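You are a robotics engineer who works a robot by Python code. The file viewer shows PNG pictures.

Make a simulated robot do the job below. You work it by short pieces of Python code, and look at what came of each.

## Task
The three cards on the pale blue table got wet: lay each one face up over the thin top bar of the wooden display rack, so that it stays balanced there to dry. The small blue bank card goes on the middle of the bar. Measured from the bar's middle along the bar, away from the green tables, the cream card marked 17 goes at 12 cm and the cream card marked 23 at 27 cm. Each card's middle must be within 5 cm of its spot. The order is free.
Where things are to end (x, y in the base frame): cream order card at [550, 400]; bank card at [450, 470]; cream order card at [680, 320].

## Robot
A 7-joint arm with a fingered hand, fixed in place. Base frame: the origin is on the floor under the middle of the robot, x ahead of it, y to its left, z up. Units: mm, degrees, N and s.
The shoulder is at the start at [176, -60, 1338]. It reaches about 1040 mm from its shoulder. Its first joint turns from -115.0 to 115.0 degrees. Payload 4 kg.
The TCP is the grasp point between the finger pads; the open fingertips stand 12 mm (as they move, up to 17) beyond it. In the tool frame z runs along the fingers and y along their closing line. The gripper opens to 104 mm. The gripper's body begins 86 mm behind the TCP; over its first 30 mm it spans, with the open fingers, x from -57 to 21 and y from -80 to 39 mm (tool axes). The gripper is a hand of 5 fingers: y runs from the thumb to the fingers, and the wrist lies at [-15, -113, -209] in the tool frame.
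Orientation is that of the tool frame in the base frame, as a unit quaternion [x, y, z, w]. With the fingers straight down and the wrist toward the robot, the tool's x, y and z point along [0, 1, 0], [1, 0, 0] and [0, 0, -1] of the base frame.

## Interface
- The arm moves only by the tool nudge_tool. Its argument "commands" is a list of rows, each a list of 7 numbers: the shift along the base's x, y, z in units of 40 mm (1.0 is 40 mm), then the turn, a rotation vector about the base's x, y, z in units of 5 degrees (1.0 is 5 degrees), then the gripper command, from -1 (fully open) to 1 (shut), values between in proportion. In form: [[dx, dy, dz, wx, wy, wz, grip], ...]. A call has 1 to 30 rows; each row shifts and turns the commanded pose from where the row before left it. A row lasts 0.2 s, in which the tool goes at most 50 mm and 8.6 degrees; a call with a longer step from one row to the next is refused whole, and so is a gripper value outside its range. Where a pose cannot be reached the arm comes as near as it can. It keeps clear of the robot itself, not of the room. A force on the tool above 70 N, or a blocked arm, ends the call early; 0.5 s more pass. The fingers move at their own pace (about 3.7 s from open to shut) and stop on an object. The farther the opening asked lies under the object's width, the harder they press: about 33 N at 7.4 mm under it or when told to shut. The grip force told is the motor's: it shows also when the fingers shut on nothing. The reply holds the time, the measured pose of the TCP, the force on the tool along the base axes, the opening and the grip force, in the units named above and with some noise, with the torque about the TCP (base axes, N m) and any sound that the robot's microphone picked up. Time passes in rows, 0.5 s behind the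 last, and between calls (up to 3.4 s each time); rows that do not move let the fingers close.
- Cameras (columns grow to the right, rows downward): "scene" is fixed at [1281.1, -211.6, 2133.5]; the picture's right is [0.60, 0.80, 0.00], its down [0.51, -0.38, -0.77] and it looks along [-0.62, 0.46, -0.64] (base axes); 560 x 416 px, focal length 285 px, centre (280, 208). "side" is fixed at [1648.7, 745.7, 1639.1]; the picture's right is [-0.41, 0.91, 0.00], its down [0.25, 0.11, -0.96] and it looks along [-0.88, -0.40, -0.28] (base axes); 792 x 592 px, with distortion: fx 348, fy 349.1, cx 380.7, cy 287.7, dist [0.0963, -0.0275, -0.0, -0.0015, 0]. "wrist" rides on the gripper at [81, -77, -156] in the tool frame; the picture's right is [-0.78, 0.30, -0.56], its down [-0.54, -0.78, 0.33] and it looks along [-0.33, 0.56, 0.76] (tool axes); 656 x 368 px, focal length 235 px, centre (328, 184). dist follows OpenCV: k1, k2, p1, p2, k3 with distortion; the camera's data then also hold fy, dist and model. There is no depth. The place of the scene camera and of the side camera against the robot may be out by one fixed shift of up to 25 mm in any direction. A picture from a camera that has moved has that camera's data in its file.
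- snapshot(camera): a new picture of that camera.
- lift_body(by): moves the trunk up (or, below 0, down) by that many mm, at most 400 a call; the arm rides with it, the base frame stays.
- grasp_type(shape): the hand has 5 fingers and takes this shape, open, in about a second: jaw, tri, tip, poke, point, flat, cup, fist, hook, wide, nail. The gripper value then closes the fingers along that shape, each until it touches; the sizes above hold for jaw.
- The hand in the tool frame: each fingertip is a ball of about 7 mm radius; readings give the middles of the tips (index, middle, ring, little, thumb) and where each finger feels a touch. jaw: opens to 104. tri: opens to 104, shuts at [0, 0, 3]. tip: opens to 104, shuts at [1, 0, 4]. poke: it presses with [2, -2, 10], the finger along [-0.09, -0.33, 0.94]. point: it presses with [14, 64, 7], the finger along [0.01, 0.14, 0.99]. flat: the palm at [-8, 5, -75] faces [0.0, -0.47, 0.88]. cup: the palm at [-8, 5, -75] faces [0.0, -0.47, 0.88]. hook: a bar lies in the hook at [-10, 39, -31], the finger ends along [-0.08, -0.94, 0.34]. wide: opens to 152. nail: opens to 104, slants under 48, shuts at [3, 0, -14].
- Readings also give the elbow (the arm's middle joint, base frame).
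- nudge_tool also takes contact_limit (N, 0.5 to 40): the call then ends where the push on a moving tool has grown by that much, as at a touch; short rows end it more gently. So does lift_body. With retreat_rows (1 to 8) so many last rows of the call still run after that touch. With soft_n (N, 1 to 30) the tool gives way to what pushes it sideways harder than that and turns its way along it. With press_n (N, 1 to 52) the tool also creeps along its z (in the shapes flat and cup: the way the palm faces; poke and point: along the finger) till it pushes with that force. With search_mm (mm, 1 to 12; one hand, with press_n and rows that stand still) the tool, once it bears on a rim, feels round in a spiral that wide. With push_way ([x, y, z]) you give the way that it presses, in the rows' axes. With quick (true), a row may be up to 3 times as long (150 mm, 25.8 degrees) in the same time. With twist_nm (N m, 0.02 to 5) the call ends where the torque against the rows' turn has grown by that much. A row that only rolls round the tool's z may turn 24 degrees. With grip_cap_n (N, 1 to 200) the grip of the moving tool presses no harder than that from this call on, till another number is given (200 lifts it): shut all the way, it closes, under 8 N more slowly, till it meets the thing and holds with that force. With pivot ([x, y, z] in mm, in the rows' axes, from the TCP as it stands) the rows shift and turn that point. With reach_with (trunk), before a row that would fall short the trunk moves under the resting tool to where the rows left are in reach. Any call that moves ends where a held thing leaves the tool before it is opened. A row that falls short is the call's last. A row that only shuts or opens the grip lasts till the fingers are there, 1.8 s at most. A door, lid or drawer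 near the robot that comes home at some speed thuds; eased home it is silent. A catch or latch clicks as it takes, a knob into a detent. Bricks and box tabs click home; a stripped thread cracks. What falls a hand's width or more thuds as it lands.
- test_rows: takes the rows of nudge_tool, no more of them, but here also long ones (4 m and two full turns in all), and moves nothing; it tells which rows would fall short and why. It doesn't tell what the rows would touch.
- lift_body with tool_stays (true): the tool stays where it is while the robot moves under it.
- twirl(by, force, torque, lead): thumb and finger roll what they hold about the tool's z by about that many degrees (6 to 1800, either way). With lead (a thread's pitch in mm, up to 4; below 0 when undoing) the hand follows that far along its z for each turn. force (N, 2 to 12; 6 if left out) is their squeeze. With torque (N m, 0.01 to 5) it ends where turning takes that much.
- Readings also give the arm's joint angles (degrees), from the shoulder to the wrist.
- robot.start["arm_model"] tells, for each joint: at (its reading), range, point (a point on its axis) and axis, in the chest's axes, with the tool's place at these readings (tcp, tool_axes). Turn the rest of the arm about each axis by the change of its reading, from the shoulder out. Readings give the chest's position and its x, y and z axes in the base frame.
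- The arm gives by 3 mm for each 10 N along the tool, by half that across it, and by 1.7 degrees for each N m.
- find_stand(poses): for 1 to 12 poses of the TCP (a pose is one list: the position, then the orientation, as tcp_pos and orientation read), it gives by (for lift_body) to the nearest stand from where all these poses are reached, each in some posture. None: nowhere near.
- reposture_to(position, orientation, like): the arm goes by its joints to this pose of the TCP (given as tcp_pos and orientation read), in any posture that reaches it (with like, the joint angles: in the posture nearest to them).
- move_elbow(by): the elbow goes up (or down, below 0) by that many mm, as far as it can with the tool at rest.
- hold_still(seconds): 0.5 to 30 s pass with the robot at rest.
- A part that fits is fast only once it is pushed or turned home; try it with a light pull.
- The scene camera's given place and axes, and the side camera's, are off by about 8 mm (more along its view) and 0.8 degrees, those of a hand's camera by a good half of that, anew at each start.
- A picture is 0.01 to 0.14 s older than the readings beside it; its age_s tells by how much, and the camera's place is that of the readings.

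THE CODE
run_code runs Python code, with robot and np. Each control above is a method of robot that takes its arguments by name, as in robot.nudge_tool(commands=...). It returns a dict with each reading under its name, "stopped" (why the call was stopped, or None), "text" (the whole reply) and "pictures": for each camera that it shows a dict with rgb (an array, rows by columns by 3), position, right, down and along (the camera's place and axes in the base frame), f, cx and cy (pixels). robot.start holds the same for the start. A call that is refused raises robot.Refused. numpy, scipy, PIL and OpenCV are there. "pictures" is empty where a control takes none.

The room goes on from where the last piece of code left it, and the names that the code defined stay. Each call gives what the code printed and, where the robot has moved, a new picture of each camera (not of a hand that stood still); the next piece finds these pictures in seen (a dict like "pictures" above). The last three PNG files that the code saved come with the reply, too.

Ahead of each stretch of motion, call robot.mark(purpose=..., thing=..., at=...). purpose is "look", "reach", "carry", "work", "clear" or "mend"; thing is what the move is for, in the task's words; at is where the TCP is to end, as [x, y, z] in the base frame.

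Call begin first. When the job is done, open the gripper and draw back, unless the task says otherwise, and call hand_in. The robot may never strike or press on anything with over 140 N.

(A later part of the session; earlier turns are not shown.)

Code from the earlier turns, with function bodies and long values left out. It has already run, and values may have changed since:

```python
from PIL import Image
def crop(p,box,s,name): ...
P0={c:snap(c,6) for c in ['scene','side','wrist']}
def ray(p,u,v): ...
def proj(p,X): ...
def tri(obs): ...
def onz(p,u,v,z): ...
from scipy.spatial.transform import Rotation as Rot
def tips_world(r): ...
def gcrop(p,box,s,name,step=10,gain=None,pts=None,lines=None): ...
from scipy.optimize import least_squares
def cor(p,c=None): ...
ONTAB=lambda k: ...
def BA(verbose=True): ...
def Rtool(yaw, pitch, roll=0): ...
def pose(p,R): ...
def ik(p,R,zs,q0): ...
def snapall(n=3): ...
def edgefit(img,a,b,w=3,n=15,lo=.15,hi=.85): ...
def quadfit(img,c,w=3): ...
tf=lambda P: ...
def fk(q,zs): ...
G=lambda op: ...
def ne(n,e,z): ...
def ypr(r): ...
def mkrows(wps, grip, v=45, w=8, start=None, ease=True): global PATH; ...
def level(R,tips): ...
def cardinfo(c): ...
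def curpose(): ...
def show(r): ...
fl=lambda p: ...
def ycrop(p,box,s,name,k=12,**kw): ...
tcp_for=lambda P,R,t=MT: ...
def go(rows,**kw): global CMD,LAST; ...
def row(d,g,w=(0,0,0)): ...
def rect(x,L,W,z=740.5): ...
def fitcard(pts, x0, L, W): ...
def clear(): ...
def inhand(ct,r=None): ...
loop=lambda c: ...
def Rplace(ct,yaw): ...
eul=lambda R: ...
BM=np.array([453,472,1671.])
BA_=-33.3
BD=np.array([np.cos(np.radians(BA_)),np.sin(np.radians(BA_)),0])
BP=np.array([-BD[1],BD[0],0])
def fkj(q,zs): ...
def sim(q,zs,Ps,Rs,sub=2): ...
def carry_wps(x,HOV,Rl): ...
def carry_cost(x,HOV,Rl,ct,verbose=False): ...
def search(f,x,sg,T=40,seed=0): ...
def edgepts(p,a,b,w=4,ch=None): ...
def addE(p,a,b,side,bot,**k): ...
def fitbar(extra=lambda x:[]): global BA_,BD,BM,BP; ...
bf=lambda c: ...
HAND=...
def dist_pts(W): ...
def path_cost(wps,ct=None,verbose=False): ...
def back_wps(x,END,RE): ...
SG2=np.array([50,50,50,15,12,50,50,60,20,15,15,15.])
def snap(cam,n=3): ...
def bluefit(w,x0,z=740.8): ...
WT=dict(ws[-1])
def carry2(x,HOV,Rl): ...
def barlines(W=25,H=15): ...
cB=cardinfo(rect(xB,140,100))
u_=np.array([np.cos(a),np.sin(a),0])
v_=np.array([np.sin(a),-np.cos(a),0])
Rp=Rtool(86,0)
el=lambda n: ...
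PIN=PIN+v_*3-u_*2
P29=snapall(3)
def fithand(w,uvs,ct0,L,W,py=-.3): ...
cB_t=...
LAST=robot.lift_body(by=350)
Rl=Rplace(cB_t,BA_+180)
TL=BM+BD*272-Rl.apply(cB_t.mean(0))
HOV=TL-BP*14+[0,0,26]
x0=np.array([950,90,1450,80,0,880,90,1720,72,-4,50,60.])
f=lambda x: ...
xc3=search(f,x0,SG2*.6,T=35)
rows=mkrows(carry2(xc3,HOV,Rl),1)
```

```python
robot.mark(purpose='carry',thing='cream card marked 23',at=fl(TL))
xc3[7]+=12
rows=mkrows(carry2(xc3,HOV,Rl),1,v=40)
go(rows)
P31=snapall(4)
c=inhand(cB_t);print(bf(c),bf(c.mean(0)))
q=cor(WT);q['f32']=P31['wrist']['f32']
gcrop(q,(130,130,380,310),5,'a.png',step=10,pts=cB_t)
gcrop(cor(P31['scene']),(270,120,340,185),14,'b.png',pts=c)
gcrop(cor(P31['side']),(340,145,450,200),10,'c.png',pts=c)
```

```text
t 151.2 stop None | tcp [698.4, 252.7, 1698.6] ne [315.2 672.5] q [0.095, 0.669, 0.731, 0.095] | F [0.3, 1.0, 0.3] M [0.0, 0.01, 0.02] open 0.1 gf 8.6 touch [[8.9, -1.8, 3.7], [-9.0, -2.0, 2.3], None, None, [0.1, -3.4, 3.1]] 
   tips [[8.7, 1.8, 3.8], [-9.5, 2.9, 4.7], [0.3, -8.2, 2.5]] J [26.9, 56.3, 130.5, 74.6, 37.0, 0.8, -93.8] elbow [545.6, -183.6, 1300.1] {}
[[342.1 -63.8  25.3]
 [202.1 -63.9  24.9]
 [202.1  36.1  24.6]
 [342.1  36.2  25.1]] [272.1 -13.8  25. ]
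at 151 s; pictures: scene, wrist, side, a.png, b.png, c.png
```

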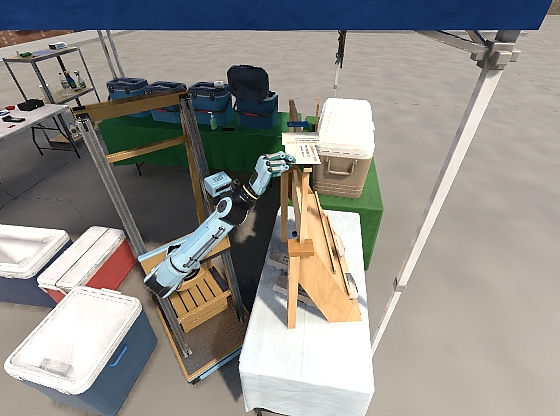

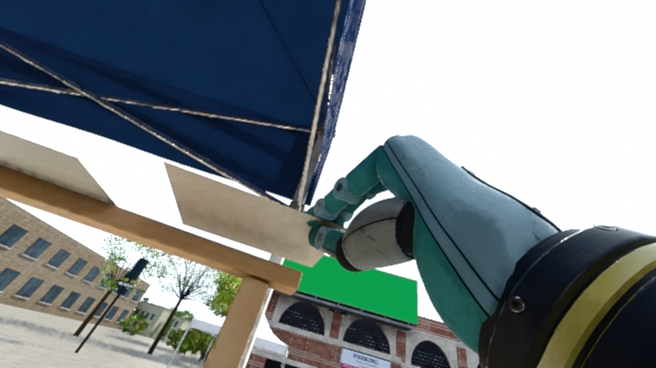

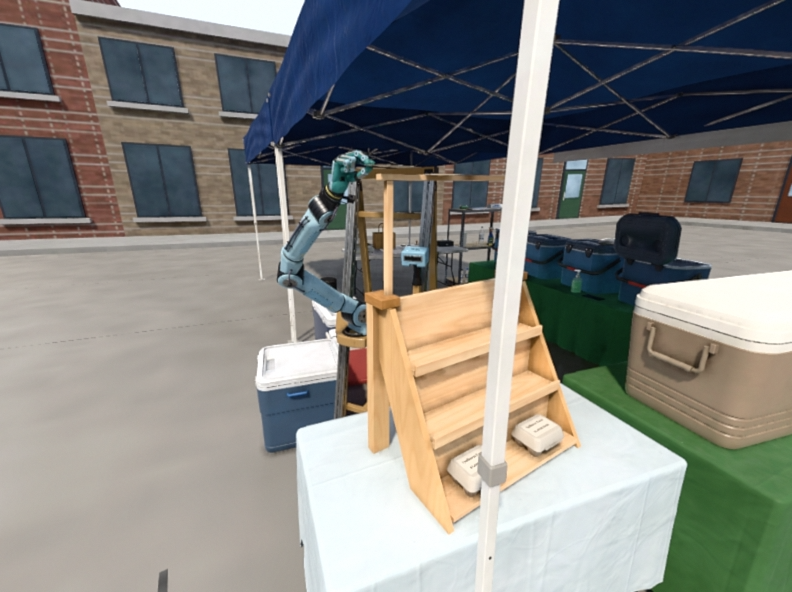

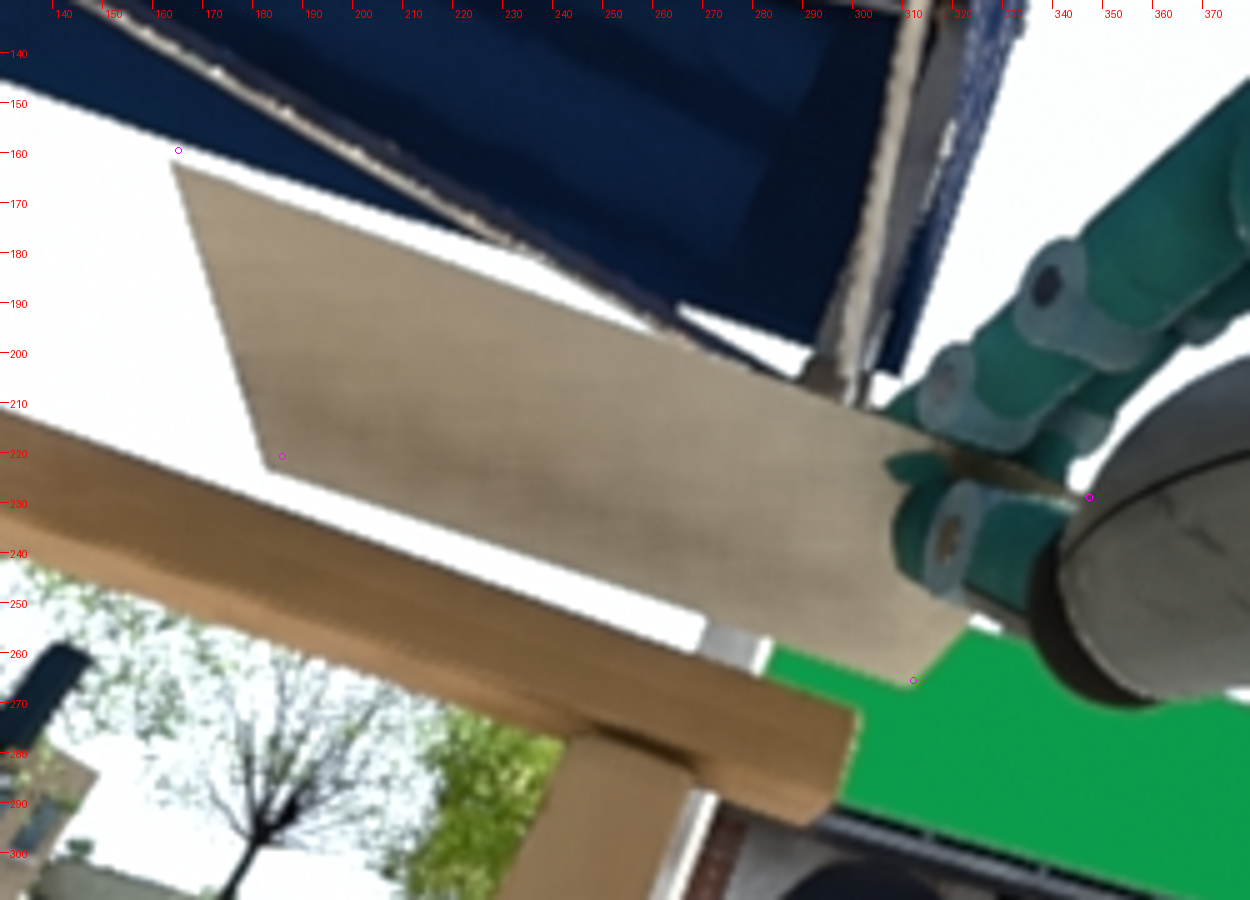

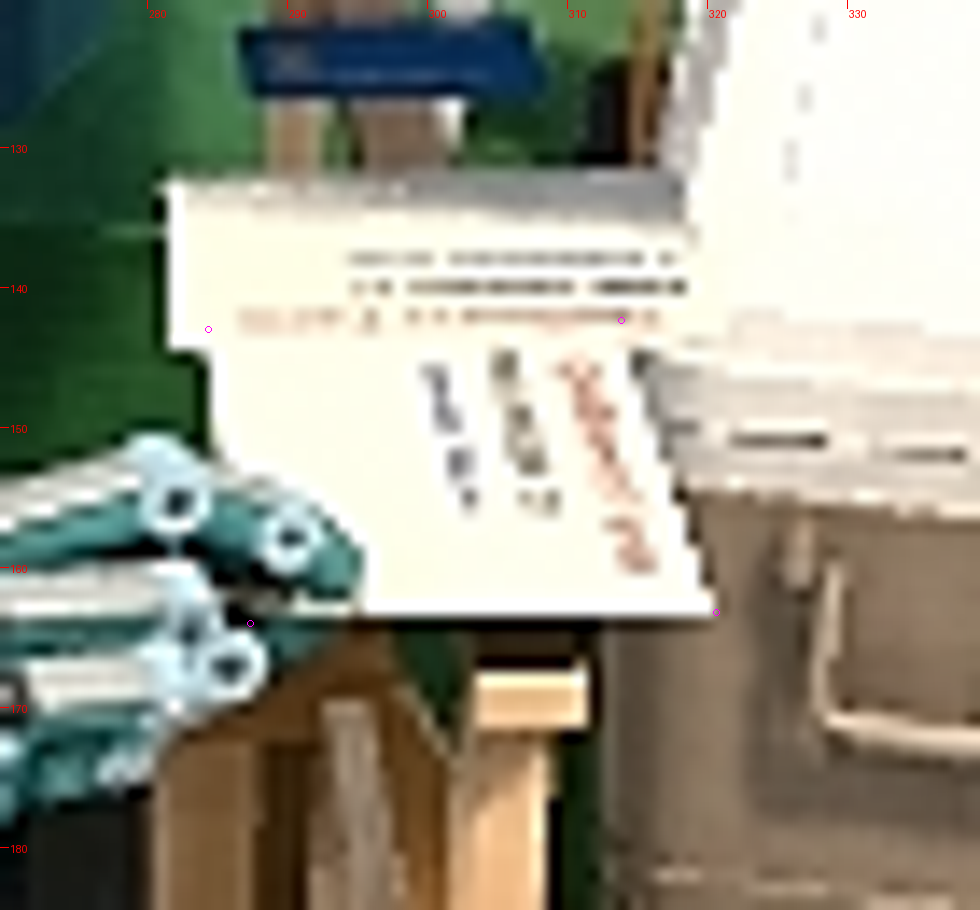

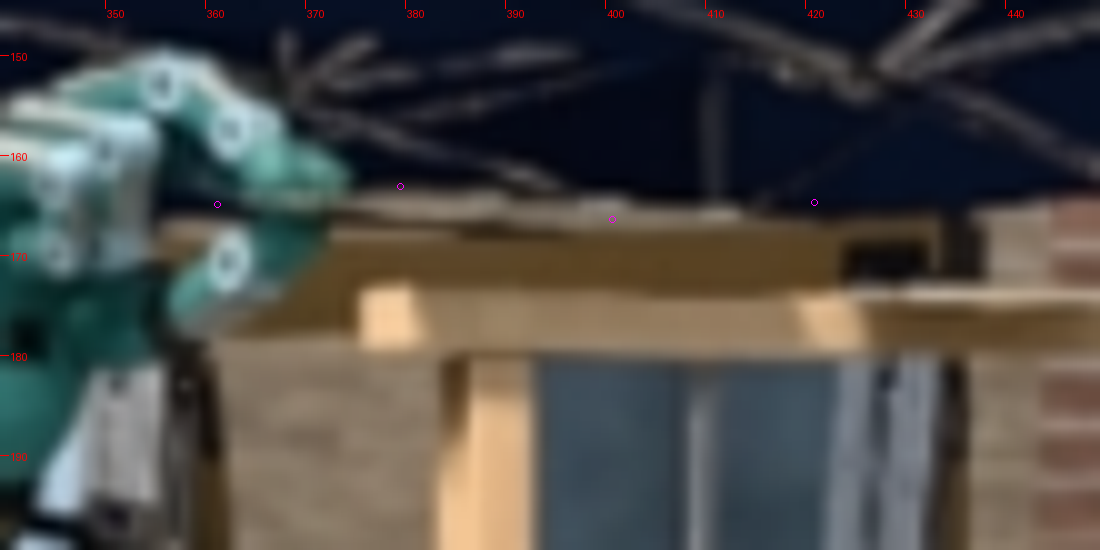

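```python
cB_t=fithand(WT,[('c1',(163.3,161)),('c2',(182.6,223.3)),('c3',(311.3,267.3)),(0,(300,211.2)),(3,(322,256))],cB_t,140,100,-2.8)
Rl=Rplace(cB_t,BA_+180);TL=BM+BD*272-BP*.5+[0,0,.3]-Rl.apply(cB_t.mean(0));print(eul(Rl),TL)
go(mkrows([(TL+[0,0,16]-BP*2,Rl),(TL+[0,0,4],Rl)],1,v=8))
P32=snapall(4)
c=inhand(cB_t);print(bf(c),bf(c.mean(0)))
gcrop(cor(P32['wrist']),(130,130,380,310),5,'a.png',step=10,pts=c,lines=[l[8:] for l in barlines()])
gcrop(cor(P32['scene']),(270,120,340,185),14,'b.png',pts=c)
gcrop(cor(P32['side']),(340,145,450,200),10,'c.png',pts=c)
```

```text
res [ 0.1 -0.2  0.1  0.3 -0.  -0.2  0.1  0.1 -0.2  0.  -0.2 -0.1]
[[-13.   -0.7 -14.9]
 [120.6  -8.8  26.2]
 [ 90.8 -19.  121.1]
 [-42.8 -11.   80. ]] mid [38.9 -9.9 53.1]
[73.8 -6.6  1.4] [ 705.39548005  263.90510194 1673.86232755]
t 153.1 stop None | tcp [706.2, 265.0, 1679.5] ne [312.  686.7] q [0.103, 0.661, 0.737, 0.096] | F [0.6, -0.2, -0.2] M [-0.04, -0.04, 0.0] open 0.1 gf 8.7 touch [[9.4, -1.8, 4.7], [-9.3, -1.2, 2.7], None, None, [0.4, -2.8, 2.6]] 
   tips [[8.7, 1.8, 3.8], [-9.5, 2.9, 4.7], [0.3, -8.2, 2.5]] J [22.8, 61.5, 133.3, 77.8, 32.9, -4.0, -96.7] elbow [573.4, -168.8, 1269.3] {}
[[342.1 -49.2   6.1]
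 [202.1 -49.    5.7]
 [202.2  51.    4.7]
 [342.2  50.8   5.1]] [272.1   0.9   5.4]
at 153 s; pictures: scene, wrist, side, a.png, b.png, c.png
```

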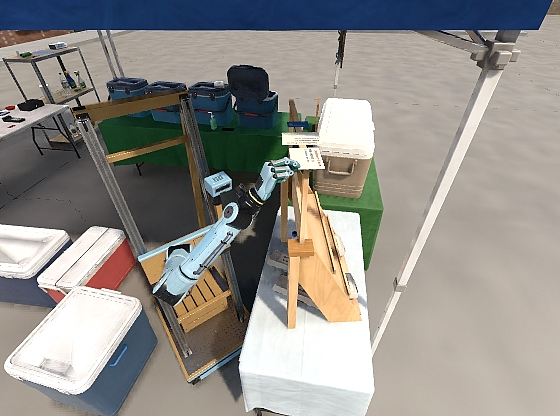

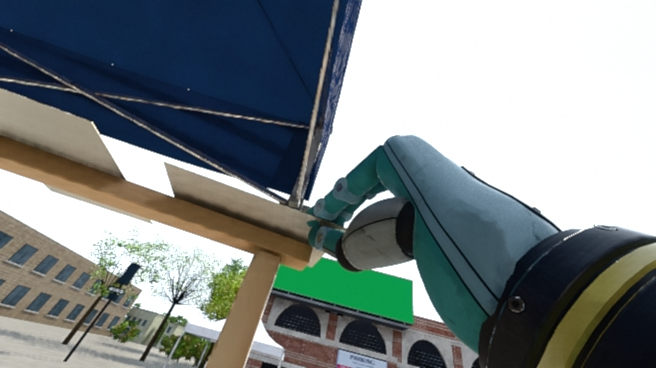

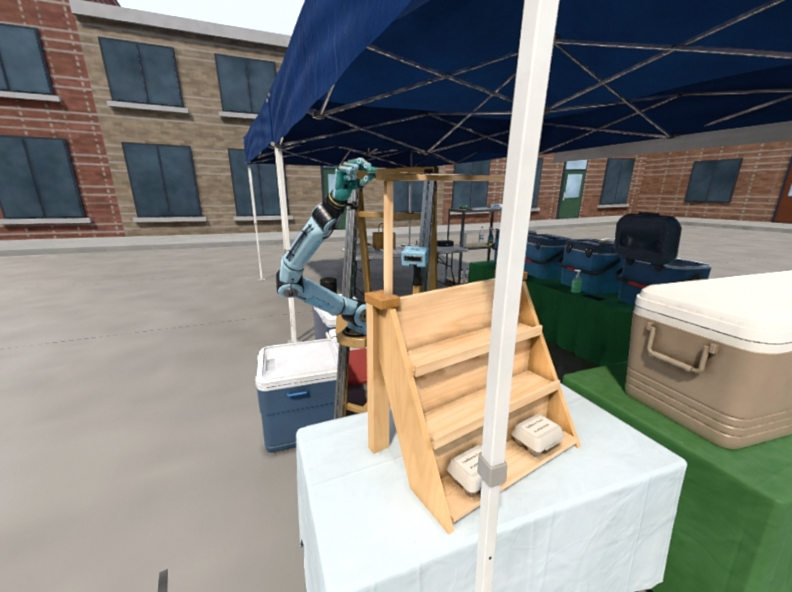

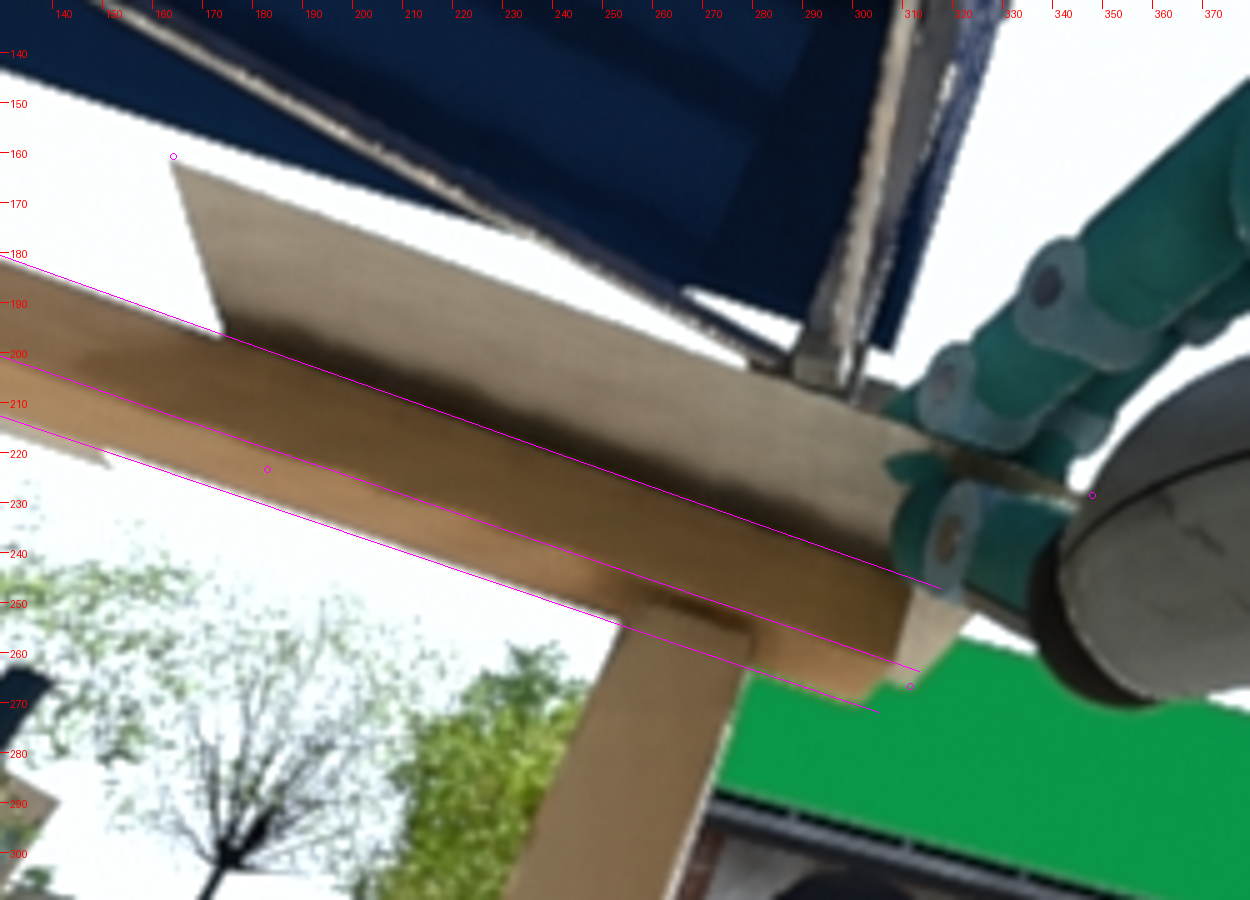

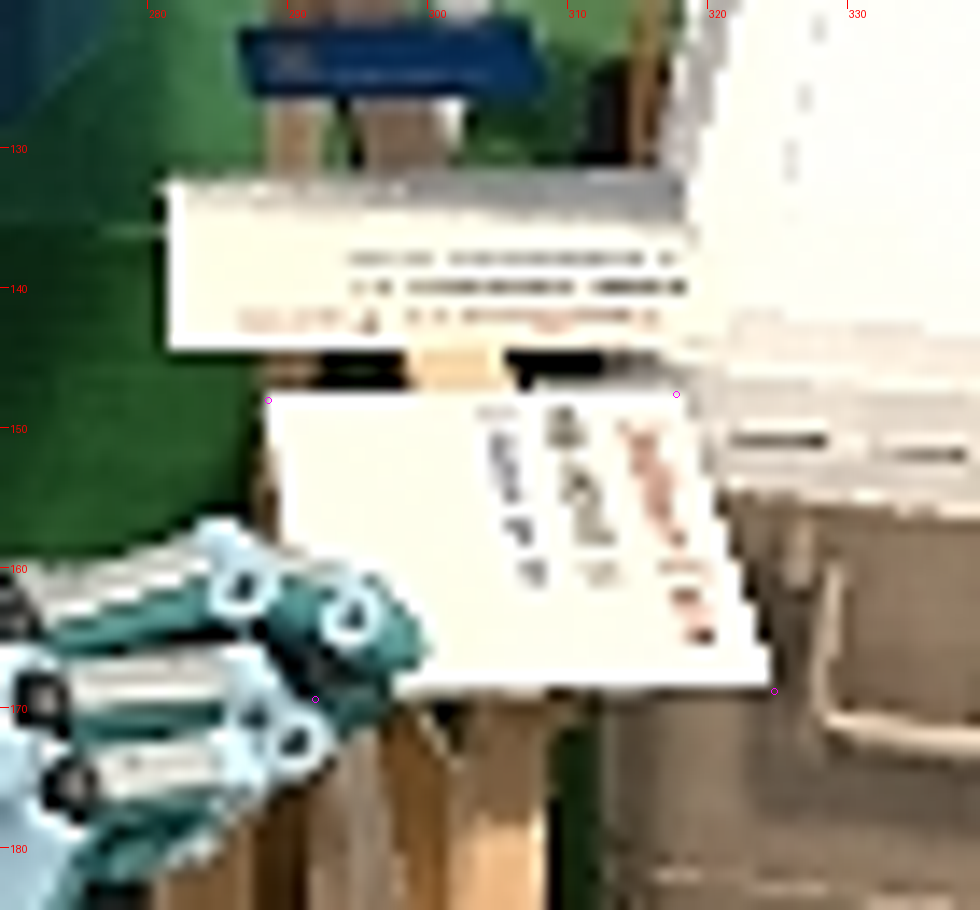

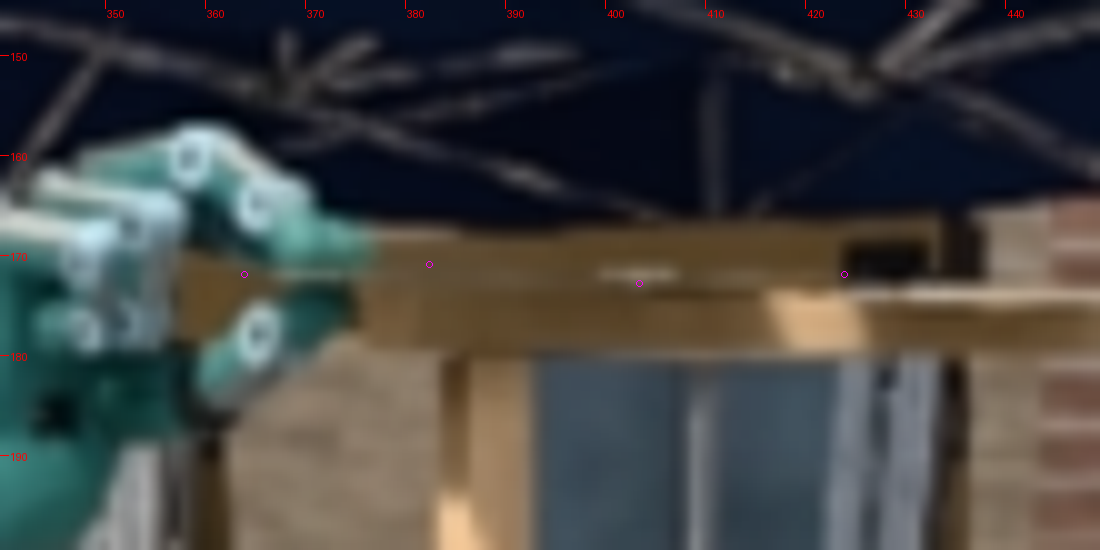

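```python
go([row((-BP*1+[0,0,-5.4])/3,1)]*3)
print(bf(inhand(cB_t).mean(0)))
robot.mark(purpose='clear',thing='cream card marked 23',at=fl(TL-BP*150+BD*20))
go([row((0,0,0),G(30))])
P33=snapall(4)
c=inhand(cB_t)
gcrop(cor(P33['wrist']),(130,130,380,310),5,'a.png',step=10,pts=c)
gcrop(cor(P33['scene']),(270,115,340,180),14,'b.png',pts=c)
```

```text
t 154.1 stop None | tcp [703.8, 264.3, 1673.5] ne [310.8 684.6] q [0.102, 0.66, 0.738, 0.096] | F [0.0, 0.1, -0.1] M [0.02, -0.04, -0.02] open 0.1 gf 9.1 touch [[9.4, -2.5, 4.8], [-8.7, -1.9, 3.1], None, None, [-0.4, -2.0, 3.1]] 
   tips [[8.7, 1.8, 3.8], [-9.5, 2.9, 4.7], [0.3, -8.2, 2.5]] J [22.8, 62.5, 134.0, 79.2, 32.2, -4.7, -96.9] elbow [577.3, -170.6, 1264.8] {}
[270.5  -1.   -0.5]
t 155.9 stop None | tcp [703.4, 264.3, 1673.2] ne [310.5 684.3] q [0.102, 0.661, 0.738, 0.095] | F [0.4, 0.3, 0.4] M [-0.03, 0.02, 0.0] open 30.7 gf 0.1 touch None 
   tips [[8.0, 22.3, 3.9], [-9.2, 21.4, 4.2], [0.1, -22.7, 3.5]] J [22.9, 62.5, 134.0, 79.3, 32.2, -4.8, -96.9] elbow [578.5, -177.2, 1265.8] {}
at 156 s; pictures: scene, wrist, side, a.png, b.png
```

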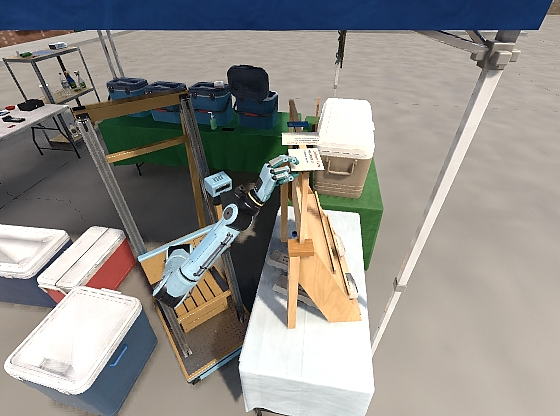

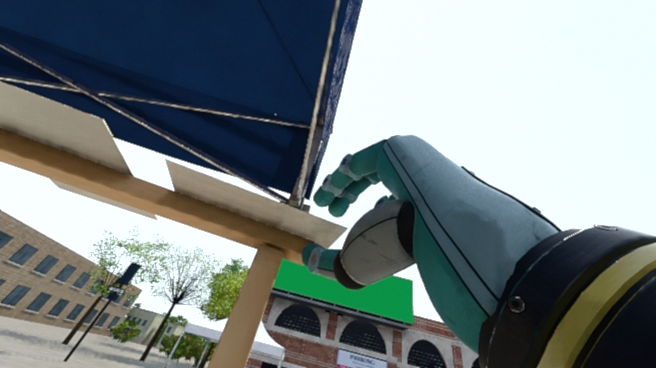

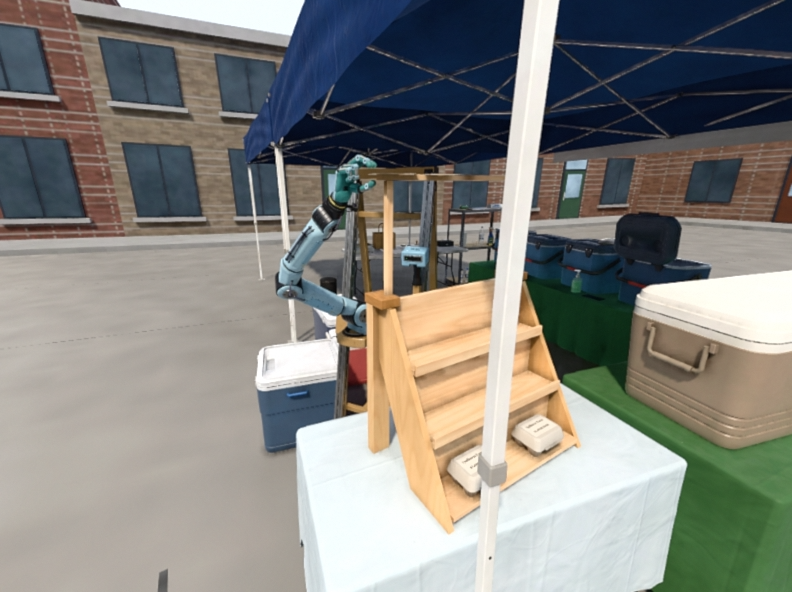

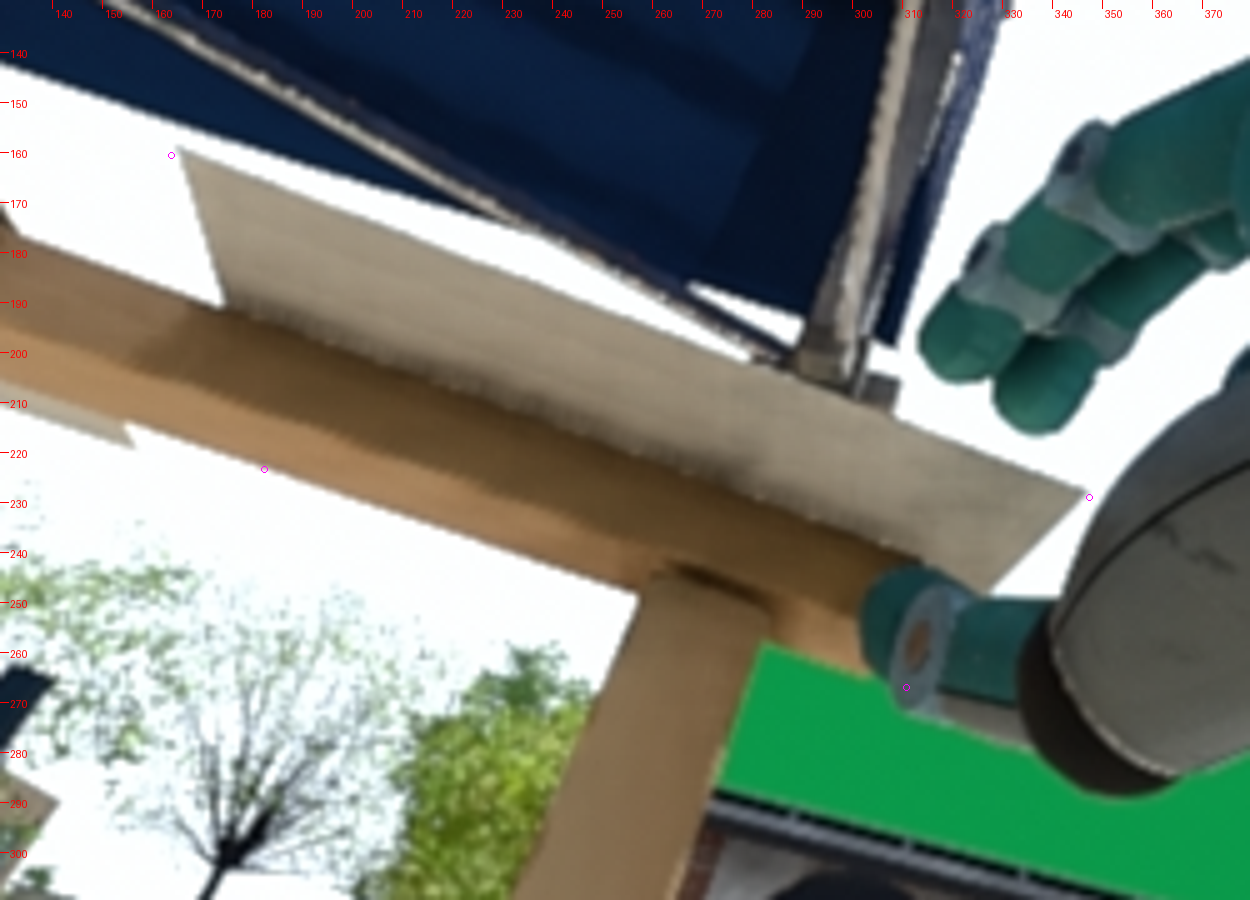

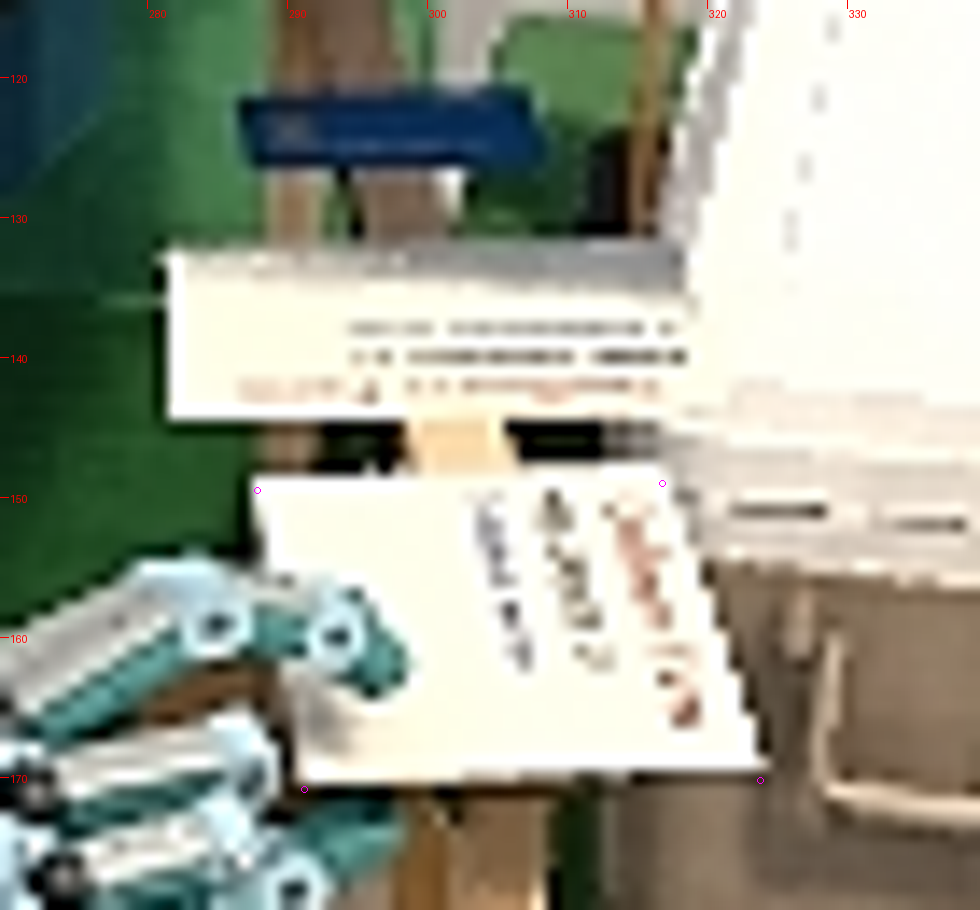

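```python
p,R=curpose();E=p-BP*170+BD*50
rows=mkrows([(E,R)],lambda s:G(30) if s<.2 else -1,v=18)
t=robot.test_rows(commands=rows)['text'];print(len(rows),t[:80])
if t.startswith('every'):
    robot.mark(purpose='clear',thing='cream card marked 23',at=fl(E))
    go(rows)
    LAST=robot.hold_still(seconds=1.5);show(LAST)
PF=snapall(5);cc=cor(PF['scene'])
for nm,uv in(('bank',[(286.4,121.4),(307.2,120.7),(308.7,126.3),(287.6,126.6)]),('17',[(281.2,132.4),(318.2,131.5),(322,144),(281.6,144.6)]),('23',[(287.4,148.6),(316.8,147.6),(324.2,169.4),(290.9,170.5)])):
    m=np.mean([onz(cc,u,v,1671.3) for u,v in uv],0);print(nm,m.round(0),bf(m))
gcrop(cc,(260,90,350,190),9,'a.png')
dd=[np.abs(PF[k]['f32']*P0[k]['f32'].mean()/PF[k]['f32'].mean()-P0[k]['f32']).mean(2) for k in('scene','side')]
Image.fromarray(np.clip(dd[0]*4,0,255).astype(np.uint8)).resize((1120,832)).save('b.png');Image.fromarray(np.clip(dd[1]*4,0,255).astype(np.uint8)).save('c.png')
```

```text
12 every row is in reach
fingertips at the last pose, as now bent (base frame): [[6
t 158.7 stop None | tcp [654.0, 94.1, 1670.7] ne [395.9 529. ] q [0.104, 0.66, 0.738, 0.097] | F [0.3, -0.3, 0.9] M [-0.02, 0.0, -0.04] open 101.1 gf 0.1 touch None 
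   tips [[8.8, 57.0, 3.5], [-9.1, 58.7, 3.8], [-0.4, -59.7, 2.3]] J [50.0, 63.5, 140.2, 90.2, 38.2, 3.0, -85.4] elbow [484.6, -324.8, 1262.3] {}
t 160.2 stop None | tcp [654.0, 94.0, 1670.9] ne [396.  528.9] q [0.104, 0.66, 0.738, 0.097] | F [0.2, 0.9, -0.5] M [0.03, 0.02, 0.0] open 101.1 gf 0.0 touch None 
   tips [[8.8, 57.0, 3.5], [-9.1, 58.7, 3.8], [-0.4, -59.7, 2.3]] J [50.0, 63.4, 140.1, 90.2, 38.2, 3.1, -85.3] elbow [483.1, -324.2, 1261.2] {}
bank [ 443.  488. 1671.] [-17.4   2.9   0.5]
17 [ 552.  416. 1671.] [113.6   2.    0.5]
23 [ 677.  329. 1671.] [266.1  -1.5   0.5]
at 160 s; pictures: scene, wrist, side, a.png, b.png, c.png
```

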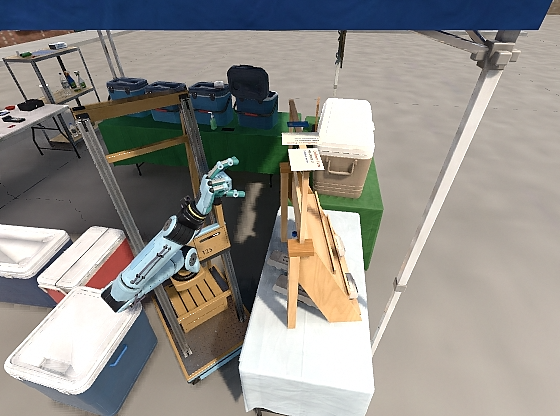

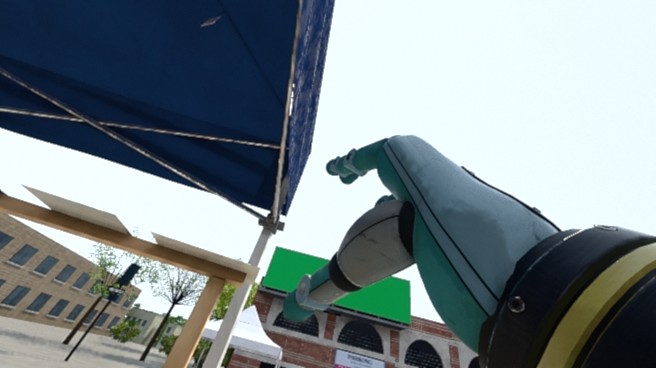

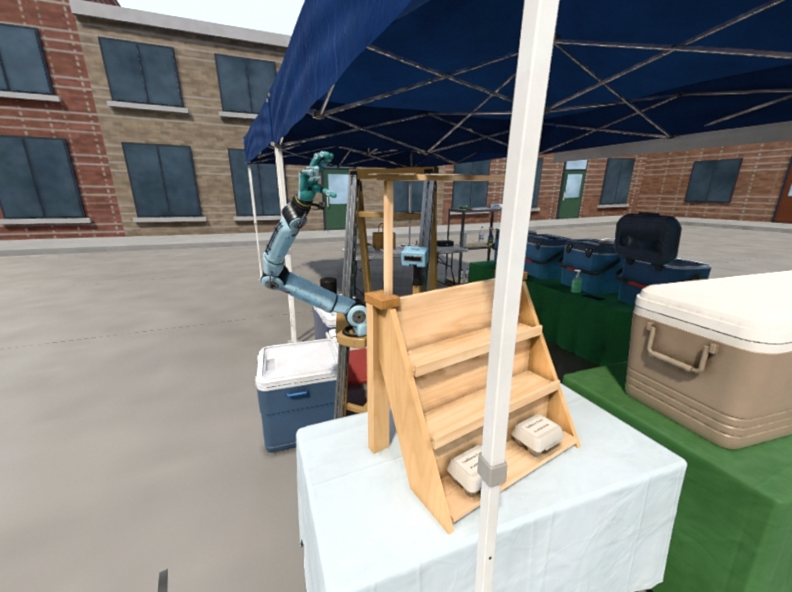

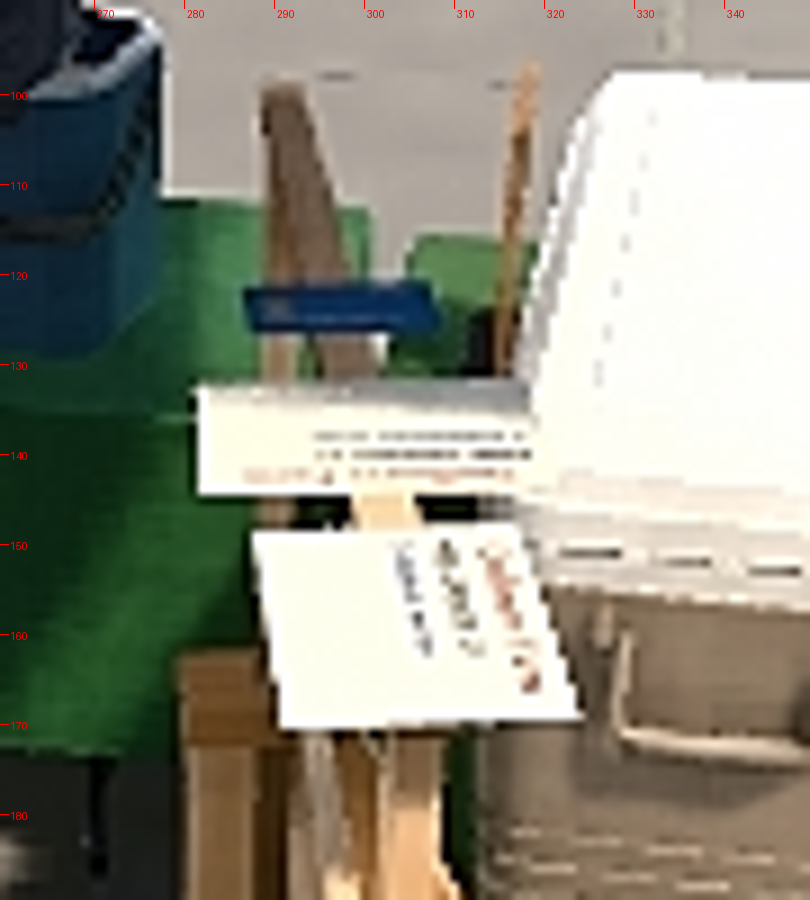

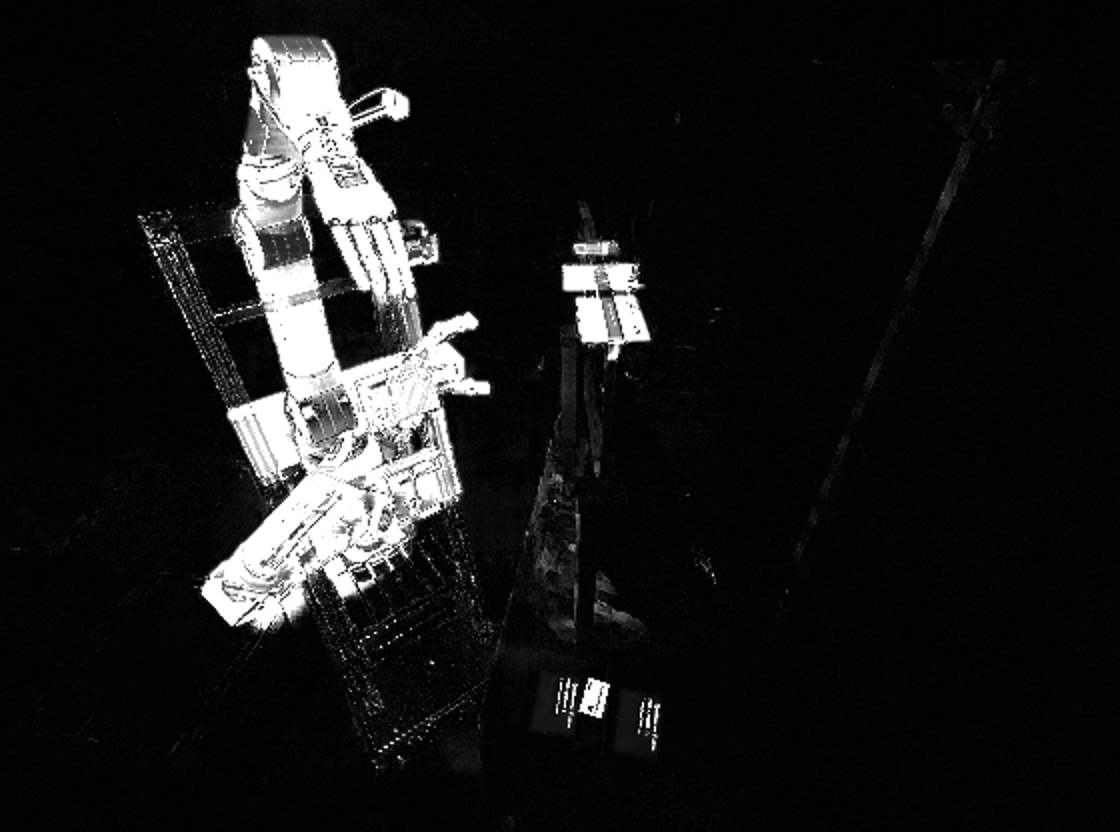

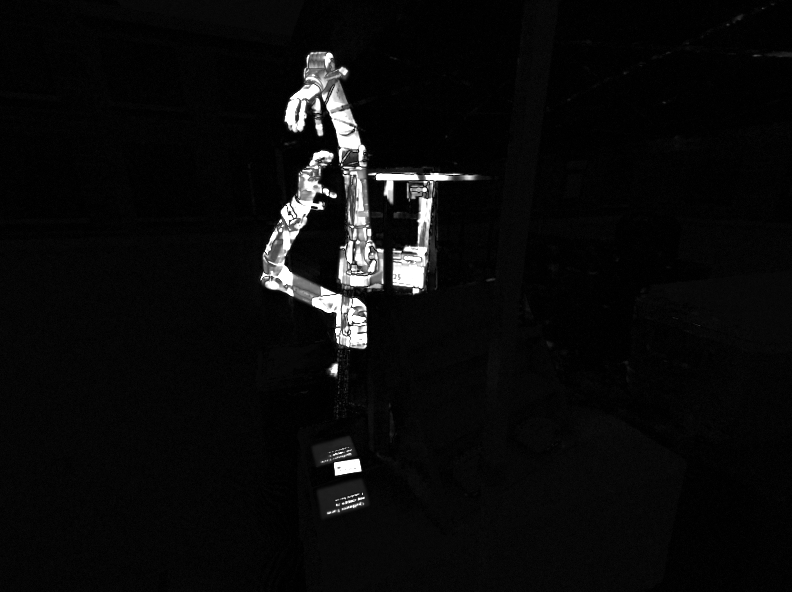

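Request:
hand_in()

```text
Handed in.
```

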